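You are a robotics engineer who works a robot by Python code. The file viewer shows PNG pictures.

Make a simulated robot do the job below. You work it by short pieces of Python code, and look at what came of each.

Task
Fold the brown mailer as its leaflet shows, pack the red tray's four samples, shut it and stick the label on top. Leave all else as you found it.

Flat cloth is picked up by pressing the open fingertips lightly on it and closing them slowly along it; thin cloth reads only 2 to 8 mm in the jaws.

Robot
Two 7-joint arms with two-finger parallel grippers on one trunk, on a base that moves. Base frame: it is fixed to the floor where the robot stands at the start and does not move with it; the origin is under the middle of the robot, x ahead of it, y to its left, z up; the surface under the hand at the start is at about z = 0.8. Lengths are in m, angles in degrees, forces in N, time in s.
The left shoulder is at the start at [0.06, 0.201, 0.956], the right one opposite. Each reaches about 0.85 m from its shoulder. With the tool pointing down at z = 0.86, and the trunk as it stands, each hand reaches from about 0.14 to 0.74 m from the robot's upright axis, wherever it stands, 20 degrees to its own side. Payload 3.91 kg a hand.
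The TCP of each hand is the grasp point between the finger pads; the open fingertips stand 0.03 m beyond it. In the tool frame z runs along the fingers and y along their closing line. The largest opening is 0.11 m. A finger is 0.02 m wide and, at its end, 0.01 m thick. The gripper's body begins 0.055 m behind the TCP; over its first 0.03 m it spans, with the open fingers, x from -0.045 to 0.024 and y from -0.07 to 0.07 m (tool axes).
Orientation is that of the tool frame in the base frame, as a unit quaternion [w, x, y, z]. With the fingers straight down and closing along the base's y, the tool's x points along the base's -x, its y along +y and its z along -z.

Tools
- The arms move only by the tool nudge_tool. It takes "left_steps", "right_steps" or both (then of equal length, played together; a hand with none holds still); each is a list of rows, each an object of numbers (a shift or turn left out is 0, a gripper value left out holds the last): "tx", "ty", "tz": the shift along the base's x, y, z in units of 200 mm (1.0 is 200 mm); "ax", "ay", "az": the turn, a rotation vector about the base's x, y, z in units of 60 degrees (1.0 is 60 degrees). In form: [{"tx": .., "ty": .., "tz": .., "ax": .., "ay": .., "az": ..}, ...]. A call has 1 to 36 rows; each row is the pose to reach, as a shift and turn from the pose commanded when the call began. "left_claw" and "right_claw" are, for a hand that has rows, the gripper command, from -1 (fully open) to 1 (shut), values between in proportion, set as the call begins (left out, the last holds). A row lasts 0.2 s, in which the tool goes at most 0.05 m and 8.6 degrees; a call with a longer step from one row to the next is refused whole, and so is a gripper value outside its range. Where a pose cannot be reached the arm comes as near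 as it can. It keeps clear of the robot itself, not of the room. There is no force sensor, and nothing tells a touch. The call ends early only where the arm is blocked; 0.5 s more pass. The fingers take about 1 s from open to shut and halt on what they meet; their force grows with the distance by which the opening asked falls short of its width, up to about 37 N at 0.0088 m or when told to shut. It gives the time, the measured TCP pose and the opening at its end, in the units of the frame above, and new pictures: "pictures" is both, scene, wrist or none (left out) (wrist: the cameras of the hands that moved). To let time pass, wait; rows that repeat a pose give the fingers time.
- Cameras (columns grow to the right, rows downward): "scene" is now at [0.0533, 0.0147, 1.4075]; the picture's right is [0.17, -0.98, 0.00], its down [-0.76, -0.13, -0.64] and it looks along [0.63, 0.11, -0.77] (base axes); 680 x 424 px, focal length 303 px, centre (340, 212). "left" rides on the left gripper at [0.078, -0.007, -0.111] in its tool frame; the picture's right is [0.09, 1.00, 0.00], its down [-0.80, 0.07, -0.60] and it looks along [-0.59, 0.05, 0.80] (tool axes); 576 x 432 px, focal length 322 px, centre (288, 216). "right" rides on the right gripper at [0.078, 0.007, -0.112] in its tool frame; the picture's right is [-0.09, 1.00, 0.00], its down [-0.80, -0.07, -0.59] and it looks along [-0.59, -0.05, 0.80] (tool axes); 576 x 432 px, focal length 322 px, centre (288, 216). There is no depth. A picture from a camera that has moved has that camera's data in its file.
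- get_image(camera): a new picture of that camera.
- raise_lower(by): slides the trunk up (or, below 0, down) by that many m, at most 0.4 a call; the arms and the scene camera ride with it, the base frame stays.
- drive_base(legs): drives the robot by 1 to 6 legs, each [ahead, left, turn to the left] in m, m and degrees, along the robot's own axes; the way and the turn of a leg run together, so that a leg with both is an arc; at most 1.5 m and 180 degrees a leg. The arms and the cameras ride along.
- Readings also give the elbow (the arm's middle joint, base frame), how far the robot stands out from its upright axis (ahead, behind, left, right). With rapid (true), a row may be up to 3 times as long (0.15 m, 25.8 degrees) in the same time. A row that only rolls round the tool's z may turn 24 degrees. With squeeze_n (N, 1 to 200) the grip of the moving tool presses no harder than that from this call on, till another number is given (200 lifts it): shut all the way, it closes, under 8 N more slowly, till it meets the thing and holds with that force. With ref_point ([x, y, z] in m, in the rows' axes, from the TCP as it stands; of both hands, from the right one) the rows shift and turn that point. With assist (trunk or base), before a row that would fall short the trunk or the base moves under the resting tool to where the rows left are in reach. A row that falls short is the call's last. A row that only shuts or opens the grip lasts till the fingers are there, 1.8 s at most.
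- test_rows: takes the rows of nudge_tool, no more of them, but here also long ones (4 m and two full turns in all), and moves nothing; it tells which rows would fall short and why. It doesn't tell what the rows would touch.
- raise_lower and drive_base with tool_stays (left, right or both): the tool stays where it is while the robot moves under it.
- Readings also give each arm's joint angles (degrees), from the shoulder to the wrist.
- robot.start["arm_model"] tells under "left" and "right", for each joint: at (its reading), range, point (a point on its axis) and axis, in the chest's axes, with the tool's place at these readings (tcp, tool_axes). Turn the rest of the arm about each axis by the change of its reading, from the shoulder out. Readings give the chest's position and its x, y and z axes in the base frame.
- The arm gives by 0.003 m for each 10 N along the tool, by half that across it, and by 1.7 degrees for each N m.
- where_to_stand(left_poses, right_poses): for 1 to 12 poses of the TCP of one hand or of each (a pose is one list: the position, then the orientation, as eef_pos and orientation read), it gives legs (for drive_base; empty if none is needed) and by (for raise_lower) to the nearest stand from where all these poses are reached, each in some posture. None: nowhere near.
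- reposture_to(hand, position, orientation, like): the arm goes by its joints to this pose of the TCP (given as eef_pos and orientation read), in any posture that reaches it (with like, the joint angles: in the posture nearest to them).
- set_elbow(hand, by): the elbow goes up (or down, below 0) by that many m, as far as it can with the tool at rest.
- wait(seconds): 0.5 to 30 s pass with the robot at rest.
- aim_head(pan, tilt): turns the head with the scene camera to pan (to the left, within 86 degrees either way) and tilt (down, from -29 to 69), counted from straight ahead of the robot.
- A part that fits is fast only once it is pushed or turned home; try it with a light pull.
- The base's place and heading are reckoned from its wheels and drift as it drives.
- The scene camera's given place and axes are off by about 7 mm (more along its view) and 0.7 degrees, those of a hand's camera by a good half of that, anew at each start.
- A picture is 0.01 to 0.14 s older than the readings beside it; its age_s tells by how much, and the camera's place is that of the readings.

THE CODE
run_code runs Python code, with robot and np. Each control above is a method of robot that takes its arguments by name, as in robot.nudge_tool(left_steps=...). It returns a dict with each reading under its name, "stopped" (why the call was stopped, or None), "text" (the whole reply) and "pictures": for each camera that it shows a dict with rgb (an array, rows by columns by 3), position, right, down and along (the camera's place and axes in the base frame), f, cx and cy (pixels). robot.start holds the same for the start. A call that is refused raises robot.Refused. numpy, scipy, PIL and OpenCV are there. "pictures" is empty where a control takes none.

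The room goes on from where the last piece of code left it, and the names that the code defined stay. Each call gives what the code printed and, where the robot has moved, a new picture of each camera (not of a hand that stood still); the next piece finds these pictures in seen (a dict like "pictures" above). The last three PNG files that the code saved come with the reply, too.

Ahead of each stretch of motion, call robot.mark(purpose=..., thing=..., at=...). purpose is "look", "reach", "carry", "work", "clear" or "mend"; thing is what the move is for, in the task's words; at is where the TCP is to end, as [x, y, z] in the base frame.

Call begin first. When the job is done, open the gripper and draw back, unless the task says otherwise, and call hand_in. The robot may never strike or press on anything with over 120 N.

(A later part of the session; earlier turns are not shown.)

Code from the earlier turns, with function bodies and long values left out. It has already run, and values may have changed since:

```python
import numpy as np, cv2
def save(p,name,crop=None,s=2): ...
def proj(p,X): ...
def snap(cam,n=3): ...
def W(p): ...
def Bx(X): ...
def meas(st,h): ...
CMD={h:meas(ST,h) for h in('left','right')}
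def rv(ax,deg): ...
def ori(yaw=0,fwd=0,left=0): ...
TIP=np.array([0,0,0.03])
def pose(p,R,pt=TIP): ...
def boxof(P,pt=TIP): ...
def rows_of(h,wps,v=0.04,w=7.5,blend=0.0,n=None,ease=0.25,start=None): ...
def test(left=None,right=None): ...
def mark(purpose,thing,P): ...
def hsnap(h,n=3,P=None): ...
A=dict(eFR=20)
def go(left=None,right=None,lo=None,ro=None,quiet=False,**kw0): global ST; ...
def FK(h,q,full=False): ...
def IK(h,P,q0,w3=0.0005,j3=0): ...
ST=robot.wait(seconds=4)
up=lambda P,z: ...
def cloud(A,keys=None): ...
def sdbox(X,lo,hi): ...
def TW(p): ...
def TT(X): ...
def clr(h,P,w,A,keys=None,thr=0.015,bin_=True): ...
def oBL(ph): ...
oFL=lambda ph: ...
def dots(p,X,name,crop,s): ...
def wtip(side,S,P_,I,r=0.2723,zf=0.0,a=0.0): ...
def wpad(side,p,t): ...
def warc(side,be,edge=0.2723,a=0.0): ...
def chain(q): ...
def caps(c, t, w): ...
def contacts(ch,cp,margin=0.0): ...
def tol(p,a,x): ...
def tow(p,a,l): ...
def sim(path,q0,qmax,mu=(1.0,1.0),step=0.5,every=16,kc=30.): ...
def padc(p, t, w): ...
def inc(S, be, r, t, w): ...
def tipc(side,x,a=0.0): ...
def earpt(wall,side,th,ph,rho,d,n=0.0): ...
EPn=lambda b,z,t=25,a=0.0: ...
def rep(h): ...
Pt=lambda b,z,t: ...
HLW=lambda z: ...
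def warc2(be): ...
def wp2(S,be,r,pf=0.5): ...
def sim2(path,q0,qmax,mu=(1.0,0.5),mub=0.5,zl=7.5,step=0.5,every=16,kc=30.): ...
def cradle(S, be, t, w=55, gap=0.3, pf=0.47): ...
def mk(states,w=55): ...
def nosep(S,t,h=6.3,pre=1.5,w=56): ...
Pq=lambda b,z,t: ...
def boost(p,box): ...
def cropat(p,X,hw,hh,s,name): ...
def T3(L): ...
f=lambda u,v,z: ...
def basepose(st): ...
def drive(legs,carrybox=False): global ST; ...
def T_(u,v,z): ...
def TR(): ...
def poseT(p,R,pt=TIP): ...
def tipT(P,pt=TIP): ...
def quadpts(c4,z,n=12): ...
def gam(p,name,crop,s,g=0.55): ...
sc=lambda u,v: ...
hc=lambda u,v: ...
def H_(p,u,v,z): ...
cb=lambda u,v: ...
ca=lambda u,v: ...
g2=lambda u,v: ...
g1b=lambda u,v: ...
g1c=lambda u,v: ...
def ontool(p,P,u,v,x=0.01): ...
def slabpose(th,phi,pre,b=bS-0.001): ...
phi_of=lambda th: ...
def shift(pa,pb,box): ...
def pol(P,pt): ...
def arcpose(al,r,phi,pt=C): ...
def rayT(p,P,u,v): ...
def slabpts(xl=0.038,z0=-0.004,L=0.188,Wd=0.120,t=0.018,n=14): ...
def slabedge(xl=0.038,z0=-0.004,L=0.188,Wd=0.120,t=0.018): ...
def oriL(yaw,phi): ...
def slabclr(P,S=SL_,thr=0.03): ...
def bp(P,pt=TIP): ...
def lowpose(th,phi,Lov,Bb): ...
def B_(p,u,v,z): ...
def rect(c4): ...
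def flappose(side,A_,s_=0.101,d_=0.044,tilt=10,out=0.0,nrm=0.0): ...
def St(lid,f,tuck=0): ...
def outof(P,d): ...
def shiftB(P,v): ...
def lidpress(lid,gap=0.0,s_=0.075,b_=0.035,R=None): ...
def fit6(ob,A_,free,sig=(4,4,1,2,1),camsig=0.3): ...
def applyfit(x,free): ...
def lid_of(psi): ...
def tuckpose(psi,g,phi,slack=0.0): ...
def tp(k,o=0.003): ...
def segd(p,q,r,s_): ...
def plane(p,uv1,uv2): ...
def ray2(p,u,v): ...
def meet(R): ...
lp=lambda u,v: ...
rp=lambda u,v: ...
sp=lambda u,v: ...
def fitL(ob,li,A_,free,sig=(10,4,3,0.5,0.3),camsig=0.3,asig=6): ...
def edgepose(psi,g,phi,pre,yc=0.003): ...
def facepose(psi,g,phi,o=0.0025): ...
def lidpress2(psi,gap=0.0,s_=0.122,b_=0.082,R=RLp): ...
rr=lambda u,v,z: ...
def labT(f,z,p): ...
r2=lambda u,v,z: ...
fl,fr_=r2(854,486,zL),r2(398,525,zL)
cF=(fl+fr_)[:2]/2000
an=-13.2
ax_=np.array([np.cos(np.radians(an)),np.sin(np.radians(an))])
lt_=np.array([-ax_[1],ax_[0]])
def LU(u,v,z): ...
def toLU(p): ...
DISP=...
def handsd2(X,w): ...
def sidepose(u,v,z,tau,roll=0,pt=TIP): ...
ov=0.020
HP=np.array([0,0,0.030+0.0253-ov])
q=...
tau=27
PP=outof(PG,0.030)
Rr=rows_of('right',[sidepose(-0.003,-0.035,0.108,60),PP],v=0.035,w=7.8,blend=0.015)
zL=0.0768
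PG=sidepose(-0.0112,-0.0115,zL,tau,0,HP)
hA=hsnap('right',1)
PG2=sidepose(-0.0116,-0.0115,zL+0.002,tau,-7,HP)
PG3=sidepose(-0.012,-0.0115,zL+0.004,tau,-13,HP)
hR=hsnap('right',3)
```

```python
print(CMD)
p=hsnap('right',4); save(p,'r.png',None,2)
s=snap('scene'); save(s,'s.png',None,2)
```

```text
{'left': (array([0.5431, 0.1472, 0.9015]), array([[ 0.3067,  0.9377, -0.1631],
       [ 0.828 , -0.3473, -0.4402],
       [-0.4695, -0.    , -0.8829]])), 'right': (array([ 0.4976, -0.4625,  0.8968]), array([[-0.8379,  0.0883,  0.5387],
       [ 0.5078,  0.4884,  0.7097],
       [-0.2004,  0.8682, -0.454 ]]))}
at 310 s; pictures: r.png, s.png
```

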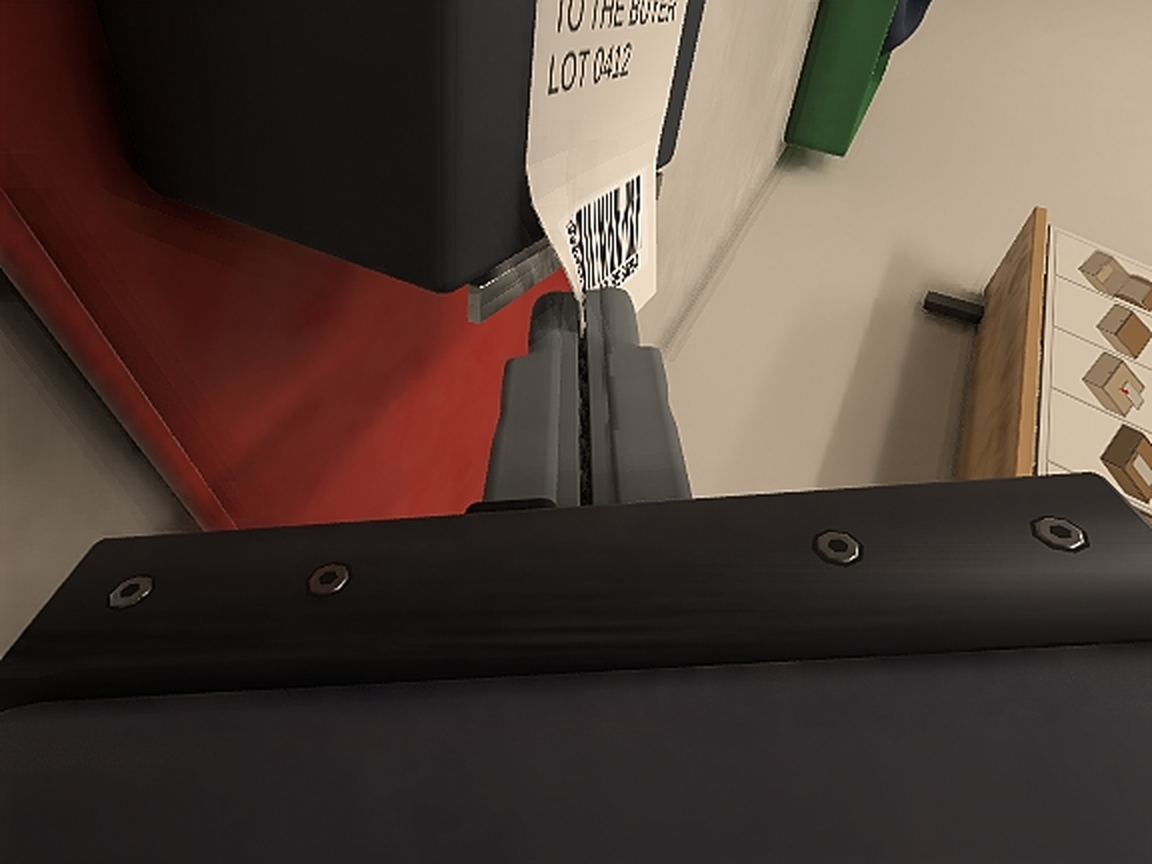

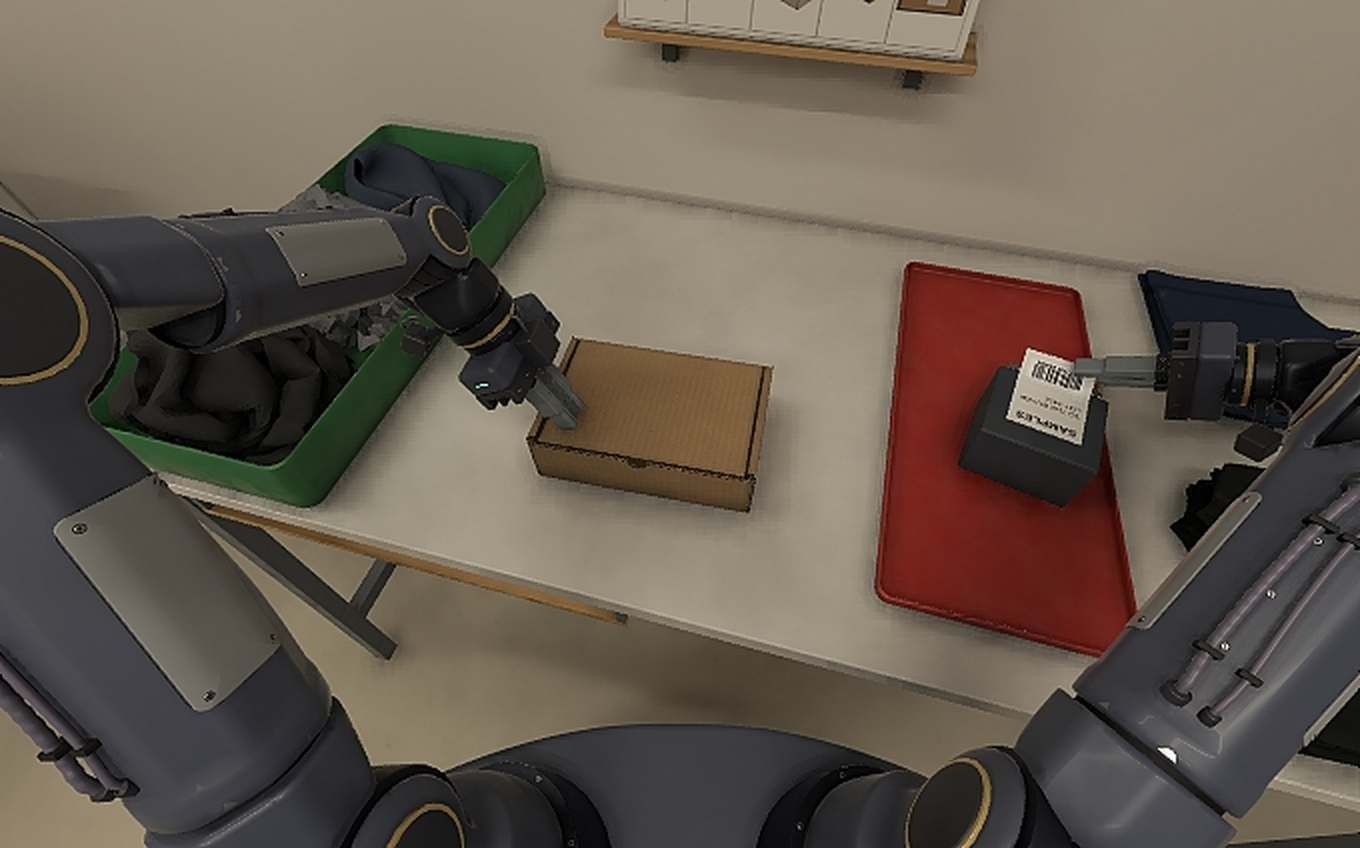

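```python
def peelpose(h,back,tau,roll):
    return sidepose(-0.012-0.86*back,-0.0115+0.51*back,zL+h,tau,roll,HP)
PP1=peelpose(0.018,0.003,27,-22);PP2=peelpose(0.036,0.011,27,-30);PP3=peelpose(0.065,0.028,27,-33);PP4=peelpose(0.094,0.046,27,-33)
Rr=rows_of('right',[PP1,PP2,PP3,PP4],v=0.008,w=4,blend=0.004);print(len(Rr));test(None,Rr)
Rr=rows_of('right',[PP1,PP2],v=0.006,w=3,blend=0.004);print(len(Rr))
mark('work','label',PP2)
go(None,Rr)
p=hsnap('right',3); save(p,'r.png',None,2)
s=snap('scene'); save(s,'s.png',(420,110,660,350),4)
```

```text
16
every row is in reach
8
t 312.3 rows 8
left tip [-44.1  81.2  77.3] err mm [-0.7 -0.8  2.3] rot err [ 0.3 -0.2 -0.2] open 0.0144 j [-0.6, 28.9, 2.1, 93.2, 7.3, 62.9, -101.8] elbow [-321.  207.  435.]
right tip [ 126.  -457.3  115.6] err mm [-0.1  0.4  0.4] rot err [ 0.2 -0.2 -0.2] open 0.0002 j [33.7, 41.5, -23.5, 60.1, 59.2, 96.6, -62.3] elbow [-158. -483.  353.]
at 312 s; pictures: scene, right, r.png, s.png
```

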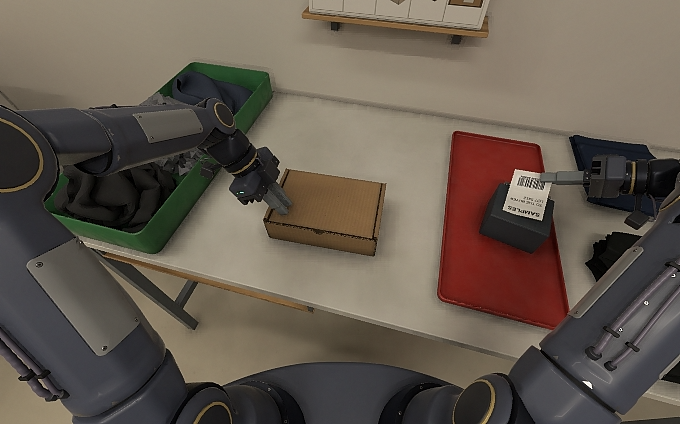

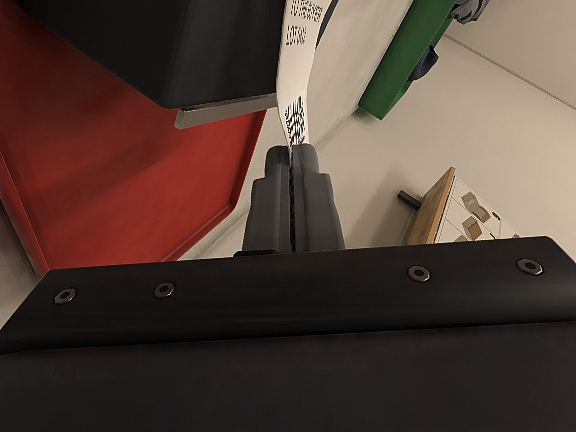

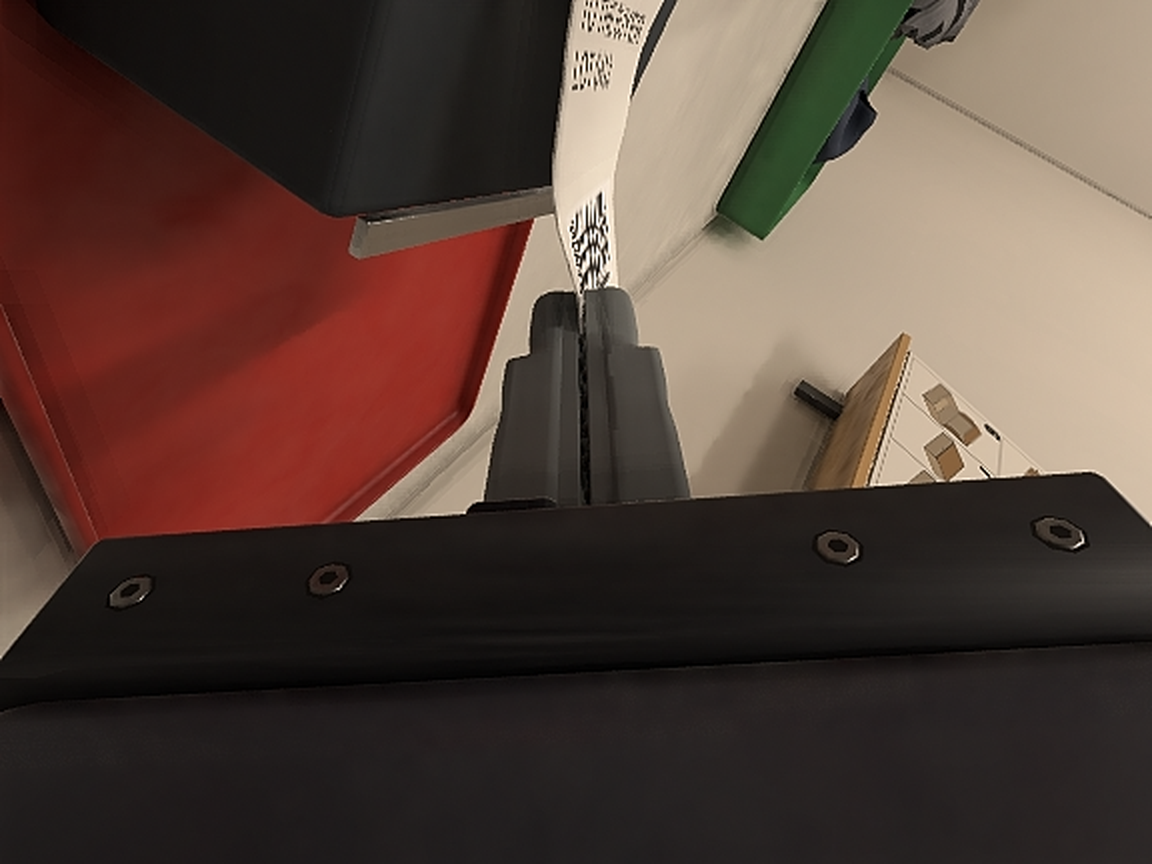

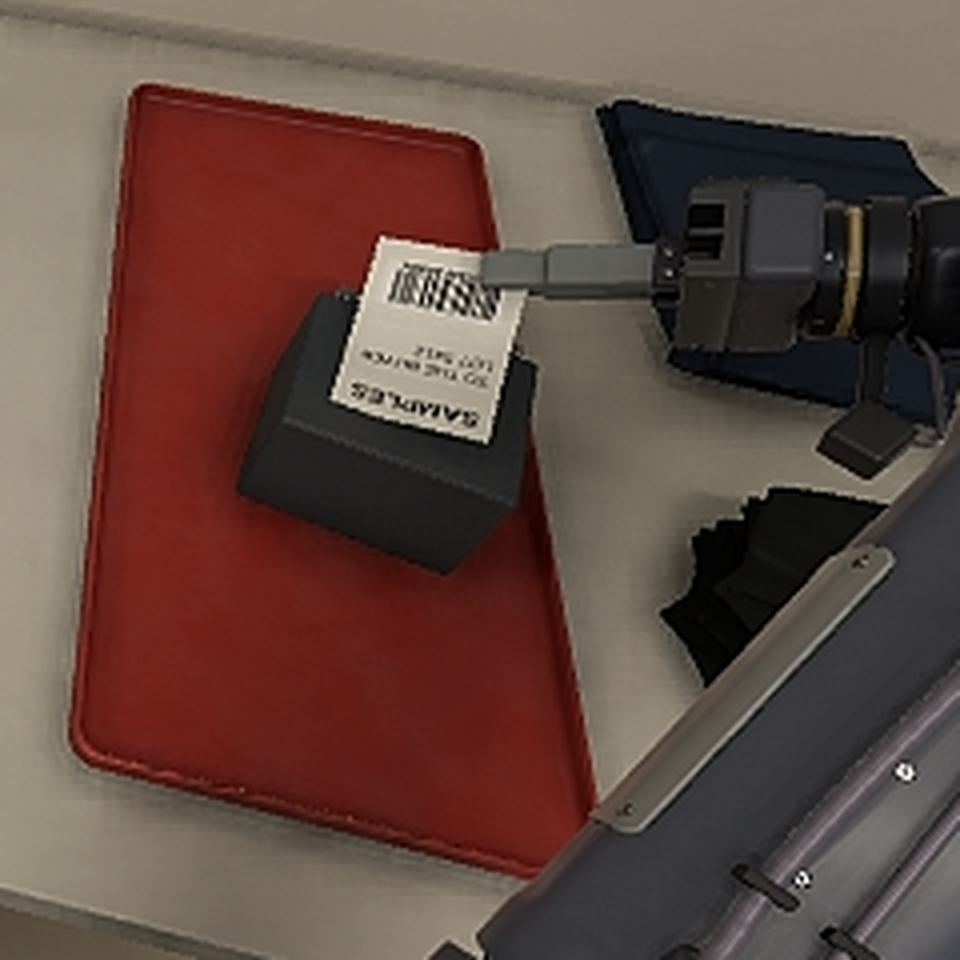

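```python
PP3=peelpose(0.066,0.024,27,-38);PP4=peelpose(0.098,0.040,27,-36)
Rr=rows_of('right',[PP3,PP4],v=0.008,w=3,blend=0.006);print(len(Rr))
mark('work','label',PP4)
go(None,Rr)
p=hsnap('right',3); save(p,'r.png',None,2)
s=snap('scene'); save(s,'s.png',(420,90,660,330),4)
```

```text
11
t 314.9 rows 11
left tip [-44.   81.2  77.4] err mm [-0.7 -0.8  2.3] rot err [ 0.2 -0.3 -0.2] open 0.0144 j [-1.9, 28.8, 0.4, 93.1, 8.3, 63.2, -102.5] elbow [-322.  201.  436.]
right tip [ 107.8 -436.1  175.2] err mm [ 1.3  0.2 -2. ] rot err [ 0.2 -0.4 -0.1] open 0.0002 j [28.6, 32.4, -25.2, 65.9, 57.8, 97.2, -64.3] elbow [-189. -462.  394.]
at 315 s; pictures: scene, right, r.png, s.png
```

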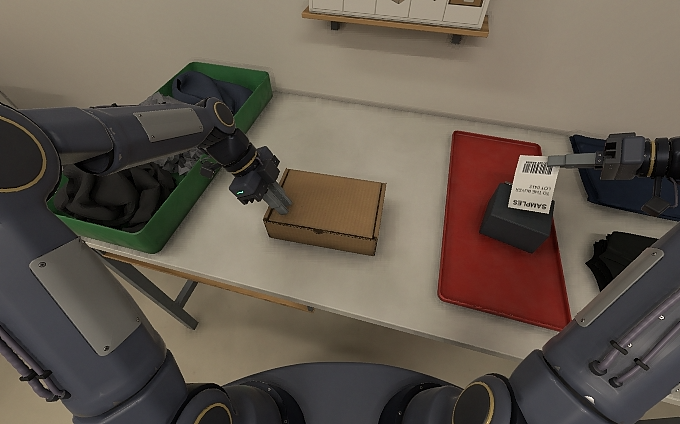

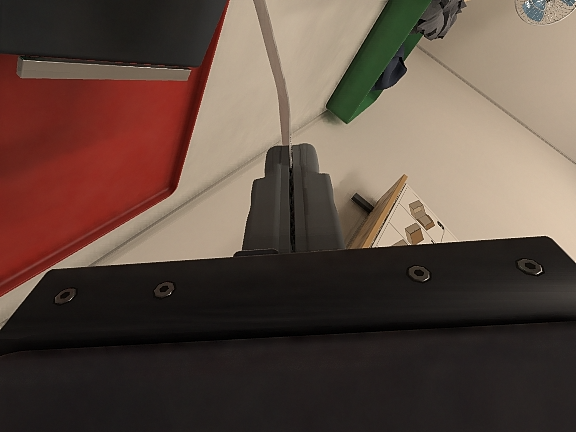

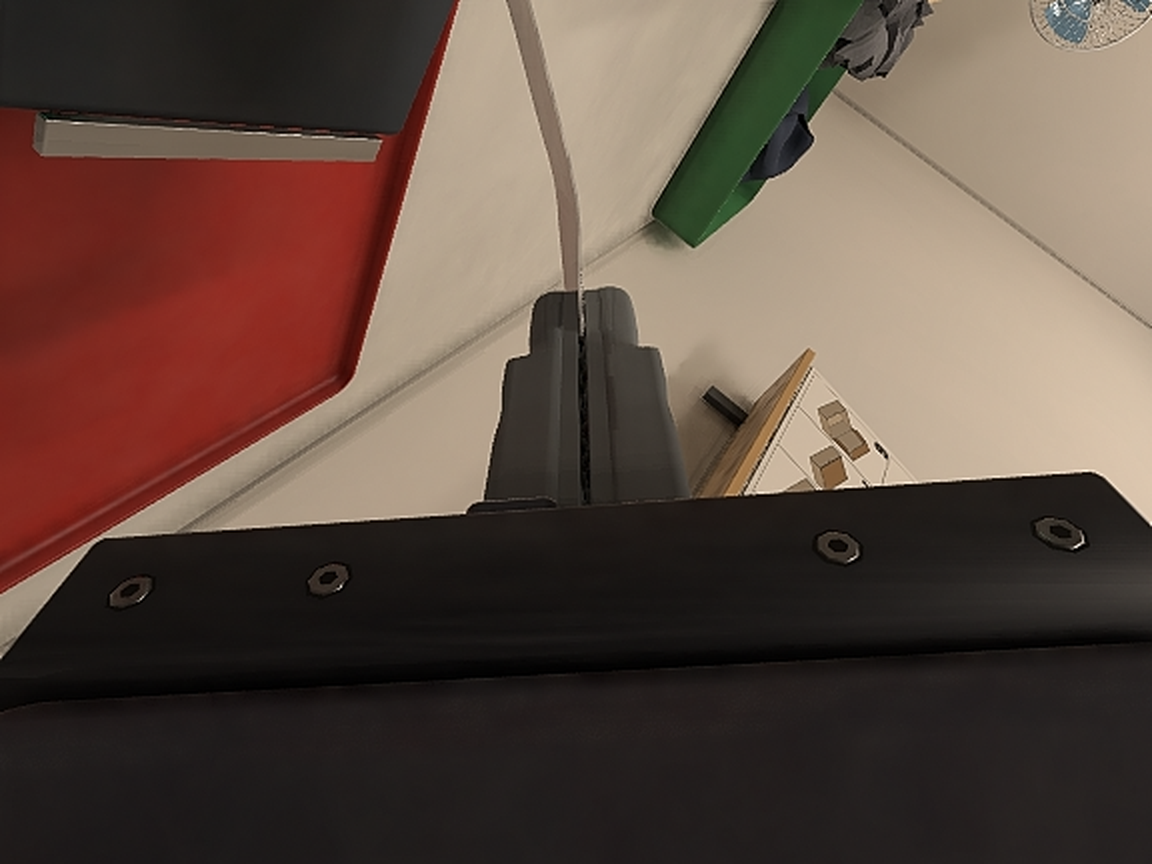

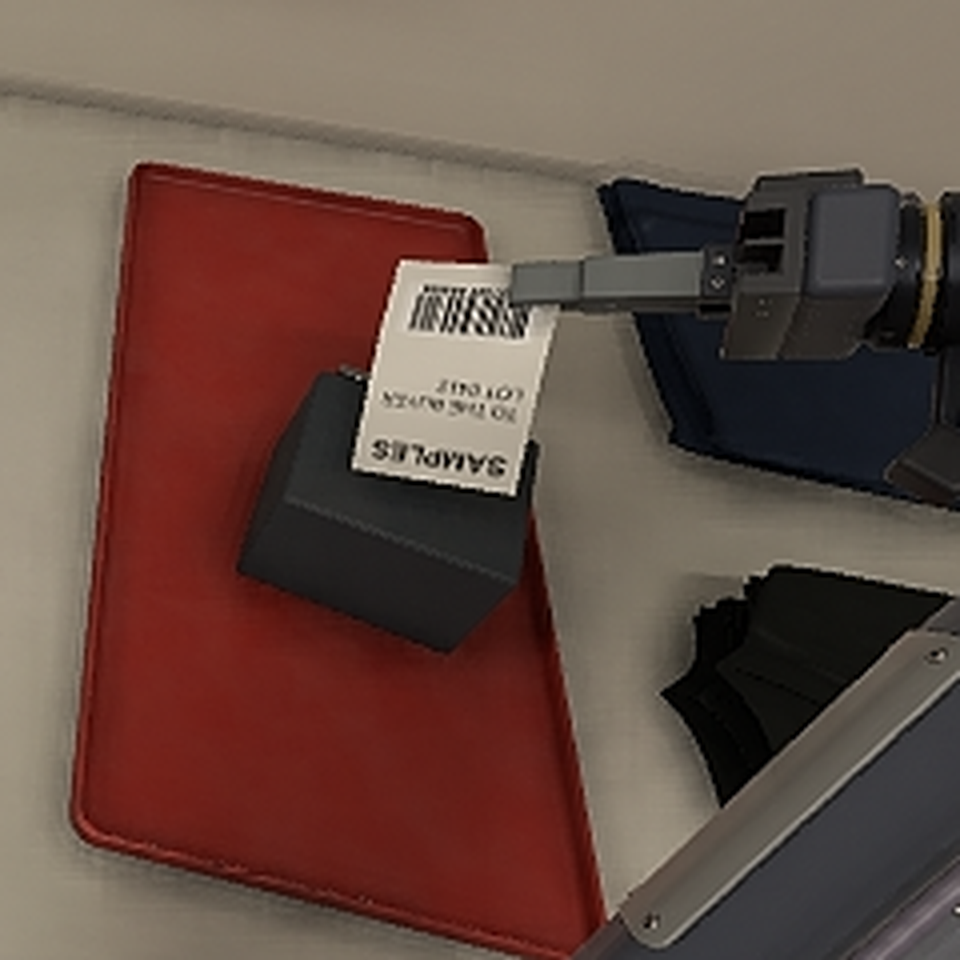

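```python
s=snap('scene',6); save(s,'s.png',(495,145,575,225),12)
p=hsnap('right',5); save(p,'r.png',(230,0,350,180),6)
Pm=meas(ST,'right')
def ray(p,u,v):
    d=p['along']+p['right']*(u-p['cx'])/p['f']+p['down']*(v-p['cy'])/p['f'];return np.array(p['position']),d/np.linalg.norm(d)
def ontool(p,u,v,y,P):
    o,d=ray(p,u,v);o=(o-P[0])@P[1];d=d@P[1];return o+d*(y-o[1])/d[1]
for nm,(u,v),y in [('FL',(398,262),-.003),('NL',(352,468),-.018),('NR',(516,495),-.014),('Redge',(556,310),0),('tipa',(514,264),.008),('tipb',(511,303),.008)]:
    print(nm,(ontool(s,420+u/4,90+v/4,y,Pm)*1000).round(1),(ontool(s,420+u/4,90+v/4,0,Pm)*1000).round(1))
print(Pm[1])
```

```text
FL [-17.1  -3.   82.7] [-16.1   0.   82.2]
NL [ 93.2 -18.   96.4] [96.4  0.  93.3]
NR [103.4 -14.   21.7] [105.7   0.   20.7]
Redge [12.1  0.  11.6] [12.1  0.  11.6]
tipa [-9.8  8.  30.1] [-12.4   0.   30.8]
tipb [10.3  8.  29.7] [ 7.9  0.  30.4]
[[-0.8014 -0.251   0.5429]
 [ 0.2782  0.647   0.7099]
 [-0.5295  0.72   -0.4487]]
at 315 s; pictures: s.png, r.png
```

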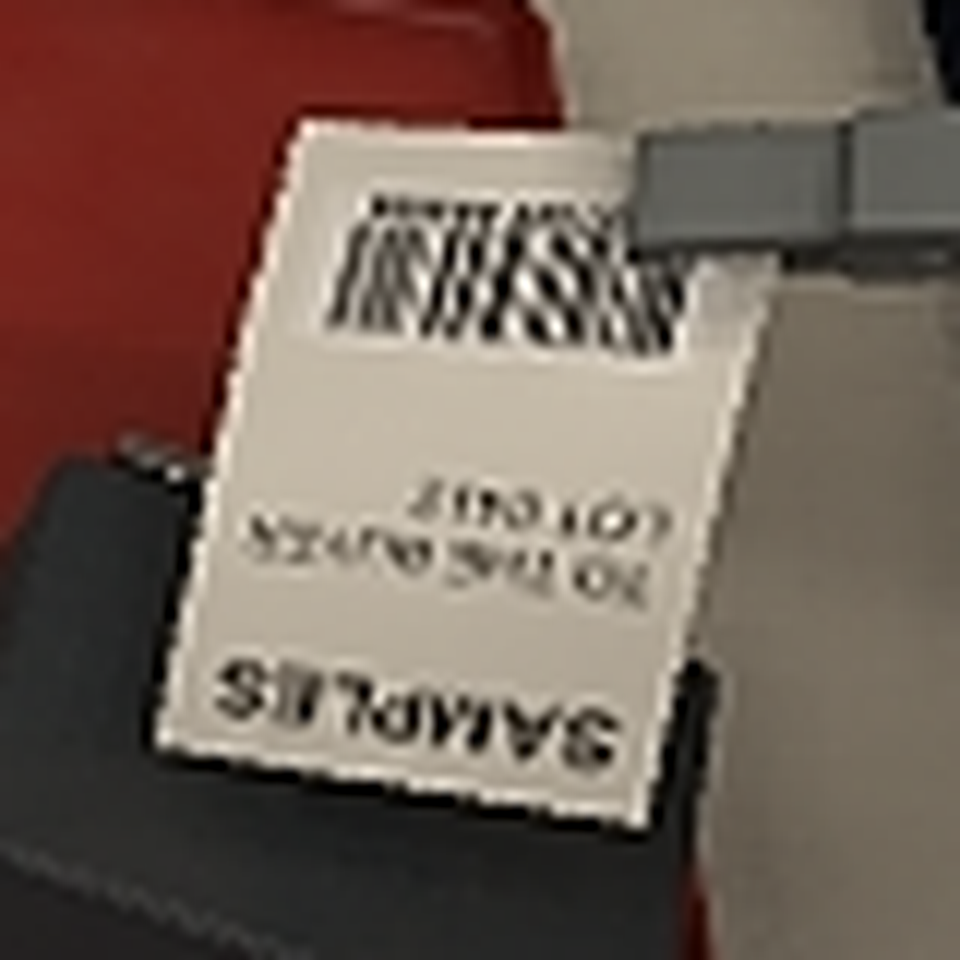

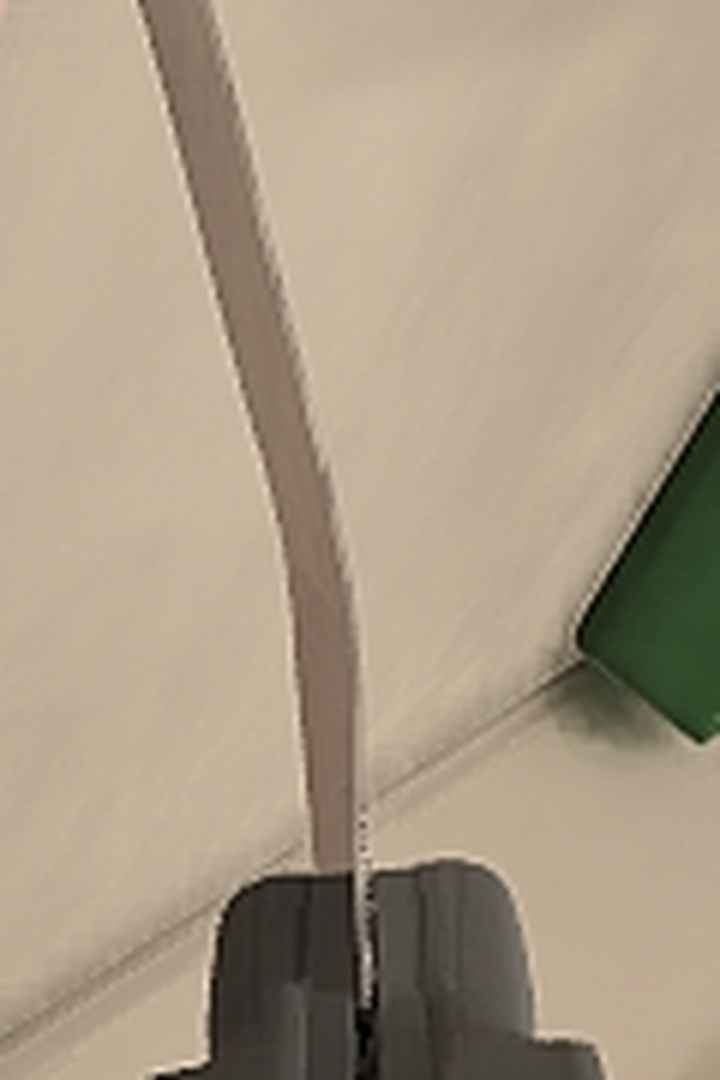

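```python
def onplane(p,u,v,P,p0,nrm):
    o,d=ray(p,u,v);o=(o-P[0])@P[1];d=d@P[1];nrm=np.array(nrm);return o+d*((np.array(p0)-o)@nrm)/(d@nrm)
eN=np.array([0.994,0,0.107]);eN/=np.linalg.norm(eN);eL=np.array([-eN[2],0,eN[0]]);cLt=np.array([0.0445,0,0.0515])
for nm,(u,v),sd in[('l top',(138,0),1),('l mid',(285,540),1),('l low',(313,870),1),('r top',(212,0),-1),('r mid',(355,600),-1),('r low',(368,870),-1)]:
    print(nm,(onplane(p,230+u/6,v/6,Pm,cLt+sd*0.038*eL,eL)*1000).round(1))
for nm,(u,v),y in [('FL',(301,122),-.003),('NL',(155,748),-.010),('NR',(645,828),-.006),('Redge',(783,258),0),('Fedge',(636,131),0)]:
    print(nm,(ontool(s,495+u/12,145+v/12,y,Pm)*1000).round(1))
RLt=np.c_[-eN,eL,[0,1,0]]   # label axes (far,left,up) in tool
def labpose(a,b,z,tau,roll=0,yaw=0):
    """pose of right hand so that the mid of label's left edge is at box (a,b,z)"""
    Rl=rv('z',yaw)@rv('a',-tau)@rv('b',-roll)
    return pose([a,b,z],Rl@RLt.T,cLt+0.038*eL)
PH=labpose(0,0.038,0.100,26);PD=labpose(0,0.038,0.074,26)
for P in(PH,PD):
    print(bp(P),[bp(P,cLt+i*0.057*eN+j*0.038*eL) for i in(-1,1) for j in(1,-1)], clr('right',P,0.0,A,thr=0.03))
print(A)
PM=labpose(0.03,-0.20,0.150,26,8)
Rr=rows_of('right',[PM,labpose(0.003,0.0,0.125,26),PH],v=0.03,w=4,blend=0.04);print(len(Rr))
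LH=pose([-0.028,0.066,0.110],ori(-90,0,-28))
Ll=rows_of('left',[up(CMD['left'],0.02),LH],n=len(Rr),blend=0.01)
test(Ll,Rr)
for r_ in Rr: print([bp(r_,cLt+i*0.057*eN+j*0.038*eL-np.array([0,0.01*(i>0),0])) for i,j in((1,1),(1,-1))])
```

```text
l top [ 62.  -14.2  91.6]
l mid [18.4 -6.3 86.9]
l low [-14.   -6.8  83.4]
r top [64.9 -3.5 15.5]
r mid [34.8  1.3 12.2]
r low [18.3  0.7 10.5]
FL [-17.8  -3.   81.7]
NL [ 95.4 -10.   95.1]
NR [105.3  -6.   21.5]
Redge [10.1  0.   9.8]
Fedge [-12.7   0.   31.6]
[ 46.5 -11.1 123.9] [array([ 57.,  38., 100.]), array([ 57. , -30.3, 133.3]), array([-57.,  38., 100.]), array([-57. , -30.3, 133.3])] ['body-B 22', 'body-lid 22', 'body-eBR 24', 'body-SR 23', 'body-PR 22', 'body-IR 22', 'body-fR 23']
[ 46.5 -11.1  97.9] [array([57., 38., 74.]), array([ 57. , -30.3, 107.3]), array([-57.,  38.,  74.]), array([-57. , -30.3, 107.3])] ['fing-B 27', 'body-B -2', 'fing-lid 16', 'body-lid 2', 'body-eBR -0', 'body-SR -1', 'body-PR -2', 'body-IR -2', 'body-fR 2']
{'eFR': 90, 'F': 85.62089484240384, 'eBR': 90, 'B': 90.18704529072905, 'lid': 90.81295470927095, 'eBL': 90, 'eFL': 90, 'SL': 90, 'PL': 90, 'IL': 90, 'SR': 90, 'PR': 90, 'IR': 90, 'fL': 88, 'fR': 89.36701770669019, 'tuck': 89}
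19
every row is in reach
[array([  40.4, -376.6,   91.4]), array([  15.5, -441.5,  122. ])]
[array([  34.3, -362.3,   94.1]), array([  11.4, -427.6,  125.4])]
[array([  27.1, -345. ,   97.6]), array([   6.5, -410.9,  129.5])]
[array([  18.8, -324.9,  102. ]), array([   1.1, -391.2,  134.6])]
[array([   9.5, -301.9,  107.4]), array([  -4.8, -368.8,  140.6])]
[array([   0.3, -278.3,  113.4]), array([ -10.5, -345.6,  147. ])]
[array([  -8.5, -254.9,  119.8]), array([ -15.7, -322.6,  153.5])]
[array([ -16.9, -231.6,  126.4]), array([ -20.6, -299.7,  160. ])]
[array([ -25.1, -208.6,  132.1]), array([ -25.2, -276.9,  165.4])]
[array([ -29.2, -179.5,  131.3]), array([ -29.2, -247.9,  164.6])]
[array([ -33.4, -150.5,  128.9]), array([ -33.4, -218.8,  162.2])]
[array([ -37.6, -121.4,  126.3]), array([ -37.6, -189.7,  159.6])]
[array([-41.7, -92.3, 123.7]), array([ -41.7, -160.7,  157.1])]
[array([-45.8, -63.3, 121.2]), array([ -45.8, -131.6,  154.5])]
[array([-49.7, -35.3, 118.5]), array([ -49.7, -103.6,  151.8])]
[array([-52.7, -11.4, 113.6]), array([-52.7, -79.7, 146.9])]
[array([-54.9,   8. , 106.9]), array([-54.9, -60.3, 140.2])]
[array([-56.1,  22.5,  98.3]), array([-56.1, -45.8, 131.6])]
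[array([-57. ,  33.6,  91. ]), array([-57. , -34.7, 124.3])]
at 315 s; pictures: scene
```

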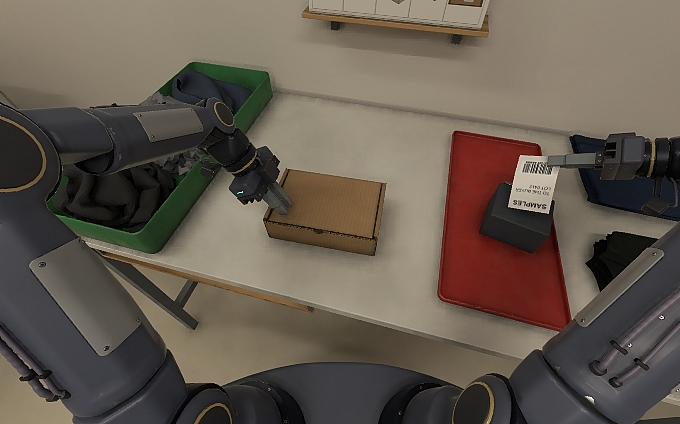

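```python
PH=labpose(0,0.040,0.114,27,6)
PM=labpose(0.035,-0.23,0.168,26,6)
Rr=rows_of('right',[PM,labpose(0.003,0.005,0.140,27,6),PH],v=0.028,w=4,blend=0.04);print(len(Rr))
LH=pose([-0.026,0.072,0.112],ori(-90,0,-28))
n=len(Rr)
Ll=[CMD['left']]*(n-9)+rows_of('left',[up(CMD['left'],0.022),LH],n=9,blend=0.012)
print([bp(r_,[0.093,-0.021,0.097])[2] for r_ in Rr]);print(clr('right',PH,0.0,A,thr=0.03),clr('left',LH,0.014,A,thr=0.03))
mark('carry','label',PH)
go(Ll,Rr)
p=hsnap('right',3); save(p,'r.png',None,2)
l=hsnap('left',3); save(l,'l.png',None,2)
s=snap('scene'); save(s,'s.png',(230,120,470,280),5)
```

```text
21
[np.float64(85.7), np.float64(89.3), np.float64(93.8), np.float64(99.5), np.float64(106.3), np.float64(114.2), np.float64(122.6), np.float64(131.1), np.float64(138.9), np.float64(140.4), np.float64(137.8), np.float64(134.6), np.float64(131.3), np.float64(128.1), np.float64(124.9), np.float64(121.7), np.float64(118.2), np.float64(112.2), np.float64(105.8), np.float64(97.1), np.float64(89.5)]
[] []
t 319.5 rows 21
left tip [-25.1  71.3 113. ] err mm [ 0.9 -0.7  1. ] rot err [ 0.2 -0.2 -0.3] open 0.0144 j [-4.5, 29.1, 1.1, 86.6, 7.7, 69.0, -98.2] elbow [-320.  198.  440.]
right tip [ 45.9  -4.8 142.3] err mm [-0.4  1.6 -0.9] rot err [ 0.3 -0.3  0. ] open 0.0002 j [-14.6, 38.8, -13.6, 87.4, 60.2, 62.5, -28.7] elbow [-171. -316.  424.]
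at 319 s; pictures: scene, right, left, r.png, l.png, s.png
```

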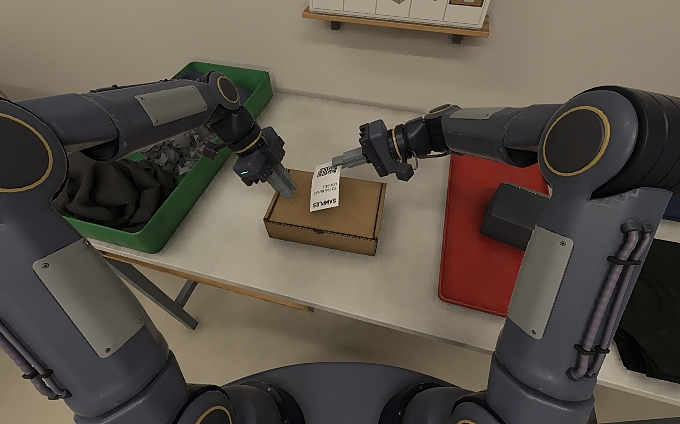

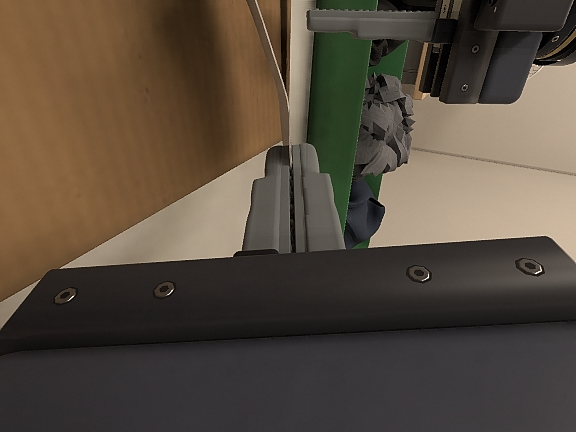

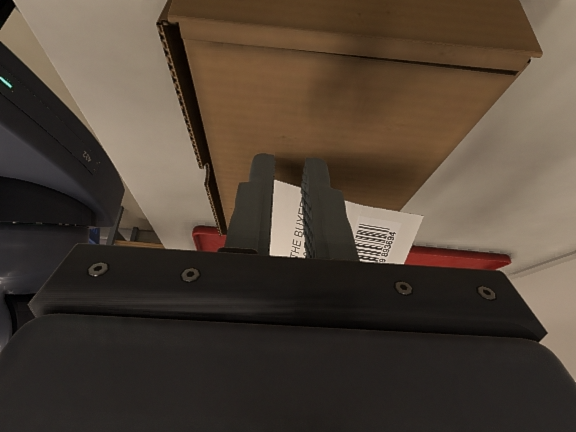

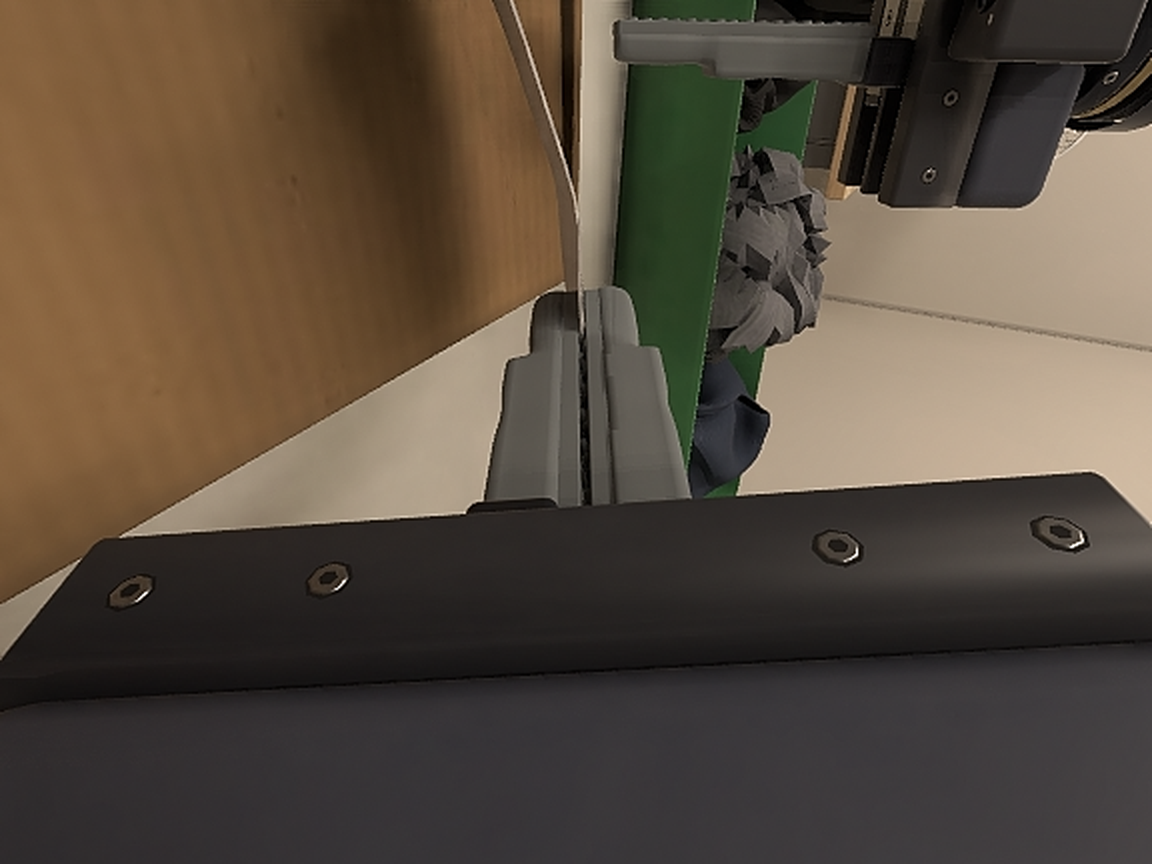

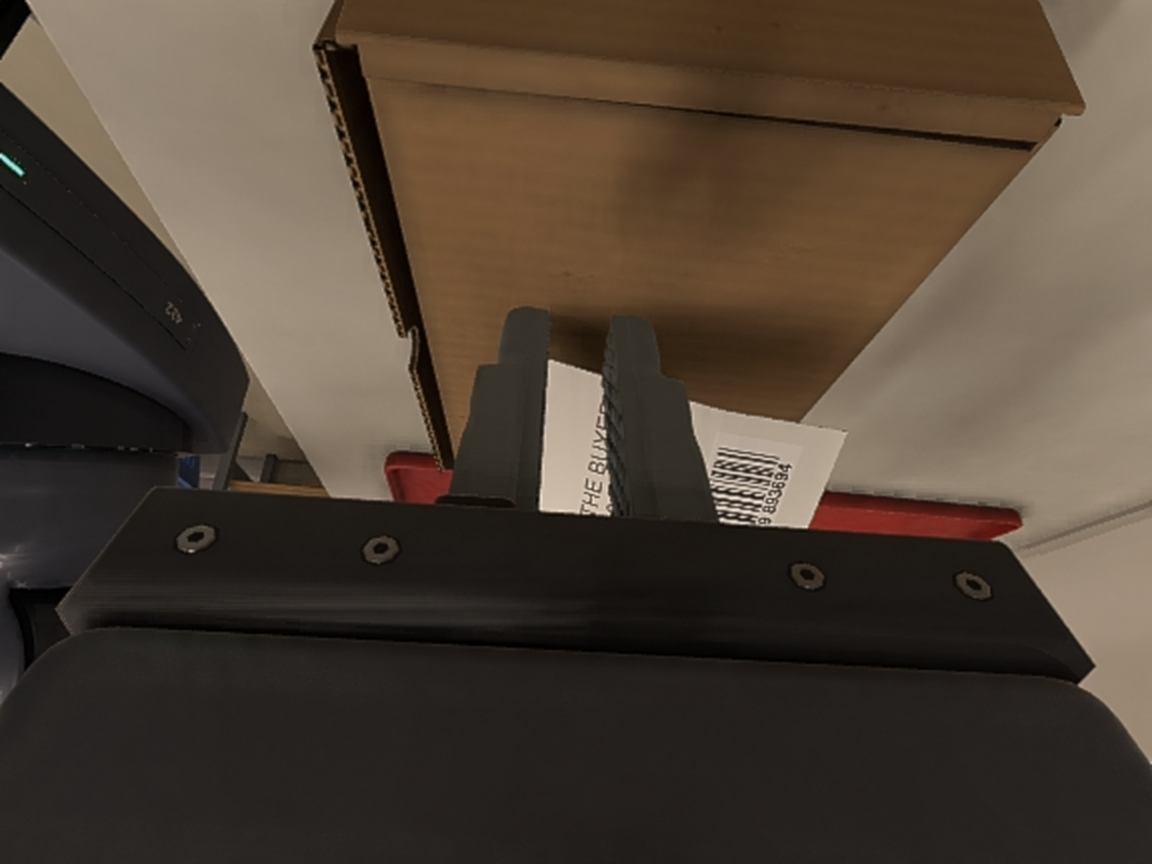

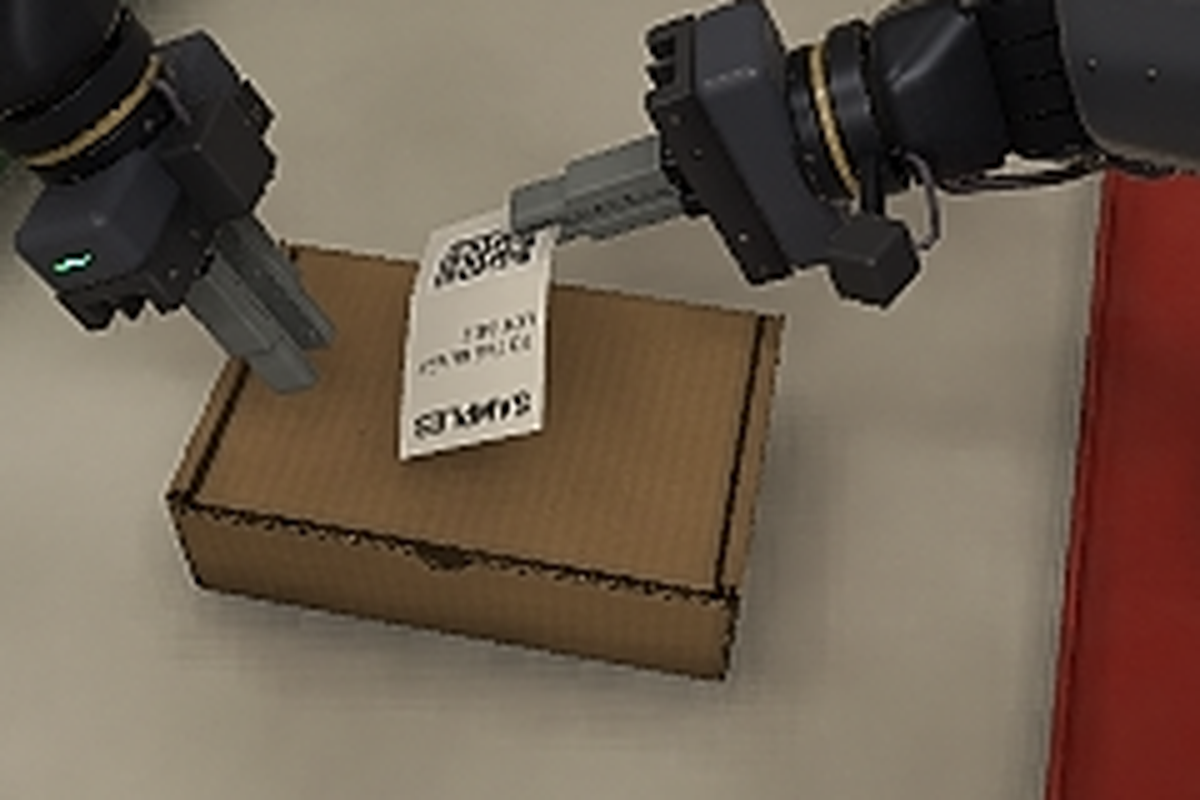

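```python
def tri2(a,b):
    M=np.zeros((3,3));r=np.zeros(3)
    for p_,u,v in(a,b):
        o,d=ray(p_,u,v);Q=np.eye(3)-np.outer(d,d);M+=Q;r+=Q@o
    X=np.linalg.solve(M,r);return X
def sc(u,v): return (s,230+u/5,120+v/5)
X=tri2(sc(432,226),(l,847/2,431/2));print('FL',(Bx(X)*1000).round(1),proj(s,X),sc(432,226)[1:],proj(l,X))
FL=X
# left-edge point seen by left cam; search scene edge polyline
edge=np.array([(432,226),(413,290),(405,350),(400,460)],float)
for (ul,vl) in[(549,360),(601,374),(692,402),(790,420)]:
    best=None
    for i in range(3):
        for t in np.linspace(0,1,41):
            e=edge[i]*(1-t)+edge[i+1]*t;X=tri2(sc(*e),(l,ul/2,vl/2));er=np.linalg.norm(proj(l,X)-[ul/2,vl/2])
            if best is None or er<best[0]: best=(er,X,e)
    print((Bx(best[1])*1000).round(1),round(best[0],2),best[2])
o,d=ray(*sc(400,460))
for z in(80,85,90,95,100): 
    x=B_(*sc(400,460),z/1000);print('NL',x,np.linalg.norm(x-Bx(FL)*1000).round(1))
for nm,(u,v) in[('lid FL',(192,500)),('lid FR',(722,587)),('lid BR',(762,318)),('lid BL',(298,250))]: print(nm,B_(*sc(u,v),0.073))
for nm,(u,v) in[('lid FL',(369,77)),('lid BL',(1030,151))]: print(nm,B_(l,u/2,v/2,0.073))
print('lid FL tri',(Bx(tri2(sc(192,500),(l,369/2,77/2)))*1000).round(1))
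Pm=meas(ST,'right');print([bp(Pm,cLt+i*0.057*eN+j*0.038*eL) for i in(-1,1) for j in(1,-1)])
```

```text
FL [ 60.   40.3 116.3] [316.3228 165.906 ] (316.4, 165.2) [425.6712 217.369 ]
[-31.8  31.   92. ] 0.08 [401.875 418.75 ]
[-15.2  34.3  97.9] 0.06 [403.625 380.25 ]
[ 12.5  38.5 108. ] 0.24 [409.4 317. ]
[ 41.5  40.5 112.9] 0.11 [421.075 262.8  ]
NL [-44.9  29.2  80. ] 111.5
NL [-48.5  27.8  85. ] 113.6
NL [-52.2  26.3  90. ] 116.1
NL [-55.8  24.9  95. ] 118.7
NL [-59.5  23.5 100. ] 121.8
lid FL [-79.2 113.   73. ]
lid FR [ -76.3 -116.3   73. ]
lid BR [  77.5 -113.6   73. ]
lid BL [ 76.  115.3  73. ]
lid FL [-75.5 111.1  73. ]
lid BL [ 77.9 108.1  73. ]
lid FL tri [-77.1 112.2  72.4]
[array([ 56.4,  44.4, 118.7]), array([ 56.2, -23.4, 152.9]), array([-57. ,  39. , 107.5]), array([-57.1, -28.9, 141.7])]
at 319 s; pictures: none, as the robot has not moved
```

```python
NLt=(W([-0.048,0.028,0.085])-Pm[0])@Pm[1];FLt=(FL-Pm[0])@Pm[1];print(NLt,FLt)
Rb=boxof(CMD['right'])[1]
Rn=rv('z',-4)@rv('b',6)@Rb
P1=pose([-0.055,0.037,0.0745],Rn,NLt);P2=pose([-0.056,0.038,0.066],Rn,NLt)
CL=np.vstack([W(v) for v in cloud(A,None).values()])
for P in(P1,P2): print(bp(P),bp(P,FLt),bp(P,NLt),handsd2((CL-P[0])@P[1],0.016),clr('right',P,0.016,A,thr=0.03))
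```

```text
[ 0.091  -0.0259  0.095 ] [-0.0191 -0.0044  0.0802]
[ 42.1  -2.5 121.3] [56.4 41.6 93.7] [-55.   37.   74.5] {'fing': np.float64(32.1), 'body': np.float64(34.4)} ['body-B 20', 'body-lid 20', 'body-eBR 25', 'body-SR 24', 'body-PR 21', 'body-IR 21', 'body-fR 21']
[ 41.1  -1.5 112.8] [55.4 42.6 85.2] [-56.  38.  66.] {'fing': np.float64(23.5), 'body': np.float64(25.9)} ['body-B 12', 'fing-lid 24', 'body-lid 12', 'body-eBR 18', 'body-SR 17', 'body-PR 14', 'body-IR 14', 'body-fR 13']
at 319 s; pictures: none, as the robot has not moved
```

```python
Rr=rows_of('right',[P1,P2],v=0.005,w=2,blend=0.002);print(len(Rr))
LO=ori(-90,0,-28)
L1=pose([-0.034,0.0215,0.104],LO);L2=pose([-0.034,0.0215,0.084],LO);L3=pose([-0.034,0.0215,0.0755],LO)
Ll=[CMD['left']]*3+rows_of('left',[L1,L2],v=0.012,blend=0.012);Ll+=rows_of('left',[L3],v=0.004,start=Ll[-1],ease=0.01);print(len(Ll))
mark('carry','label',P2)
go(Ll,Rr)
p=hsnap('right',3); save(p,'r.png',None,2)
l=hsnap('left',3); save(l,'l.png',None,2)
s=snap('scene'); save(s,'s.png',(230,120,470,280),5)
```

```text
8
13
t 322.5 rows 13
left tip [-32.3  21.9  78.3] err mm [1.7 0.4 2.8] rot err [ 0.  -0.3 -0.1] open 0.0145 j [-7.9, 31.4, 2.7, 93.5, 8.0, 59.0, -94.8] elbow [-302.  187.  437.]
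right tip [ 39.6   0.8 110.5] err mm [-1.4  2.3 -2.3] rot err [-0.2 -0.3  0.1] open 0.0002 j [-14.6, 41.3, -14.2, 90.8, 64.6, 59.8, -28.2] elbow [-164. -307.  415.]
at 323 s; pictures: scene, right, left, r.png, l.png, s.png
```

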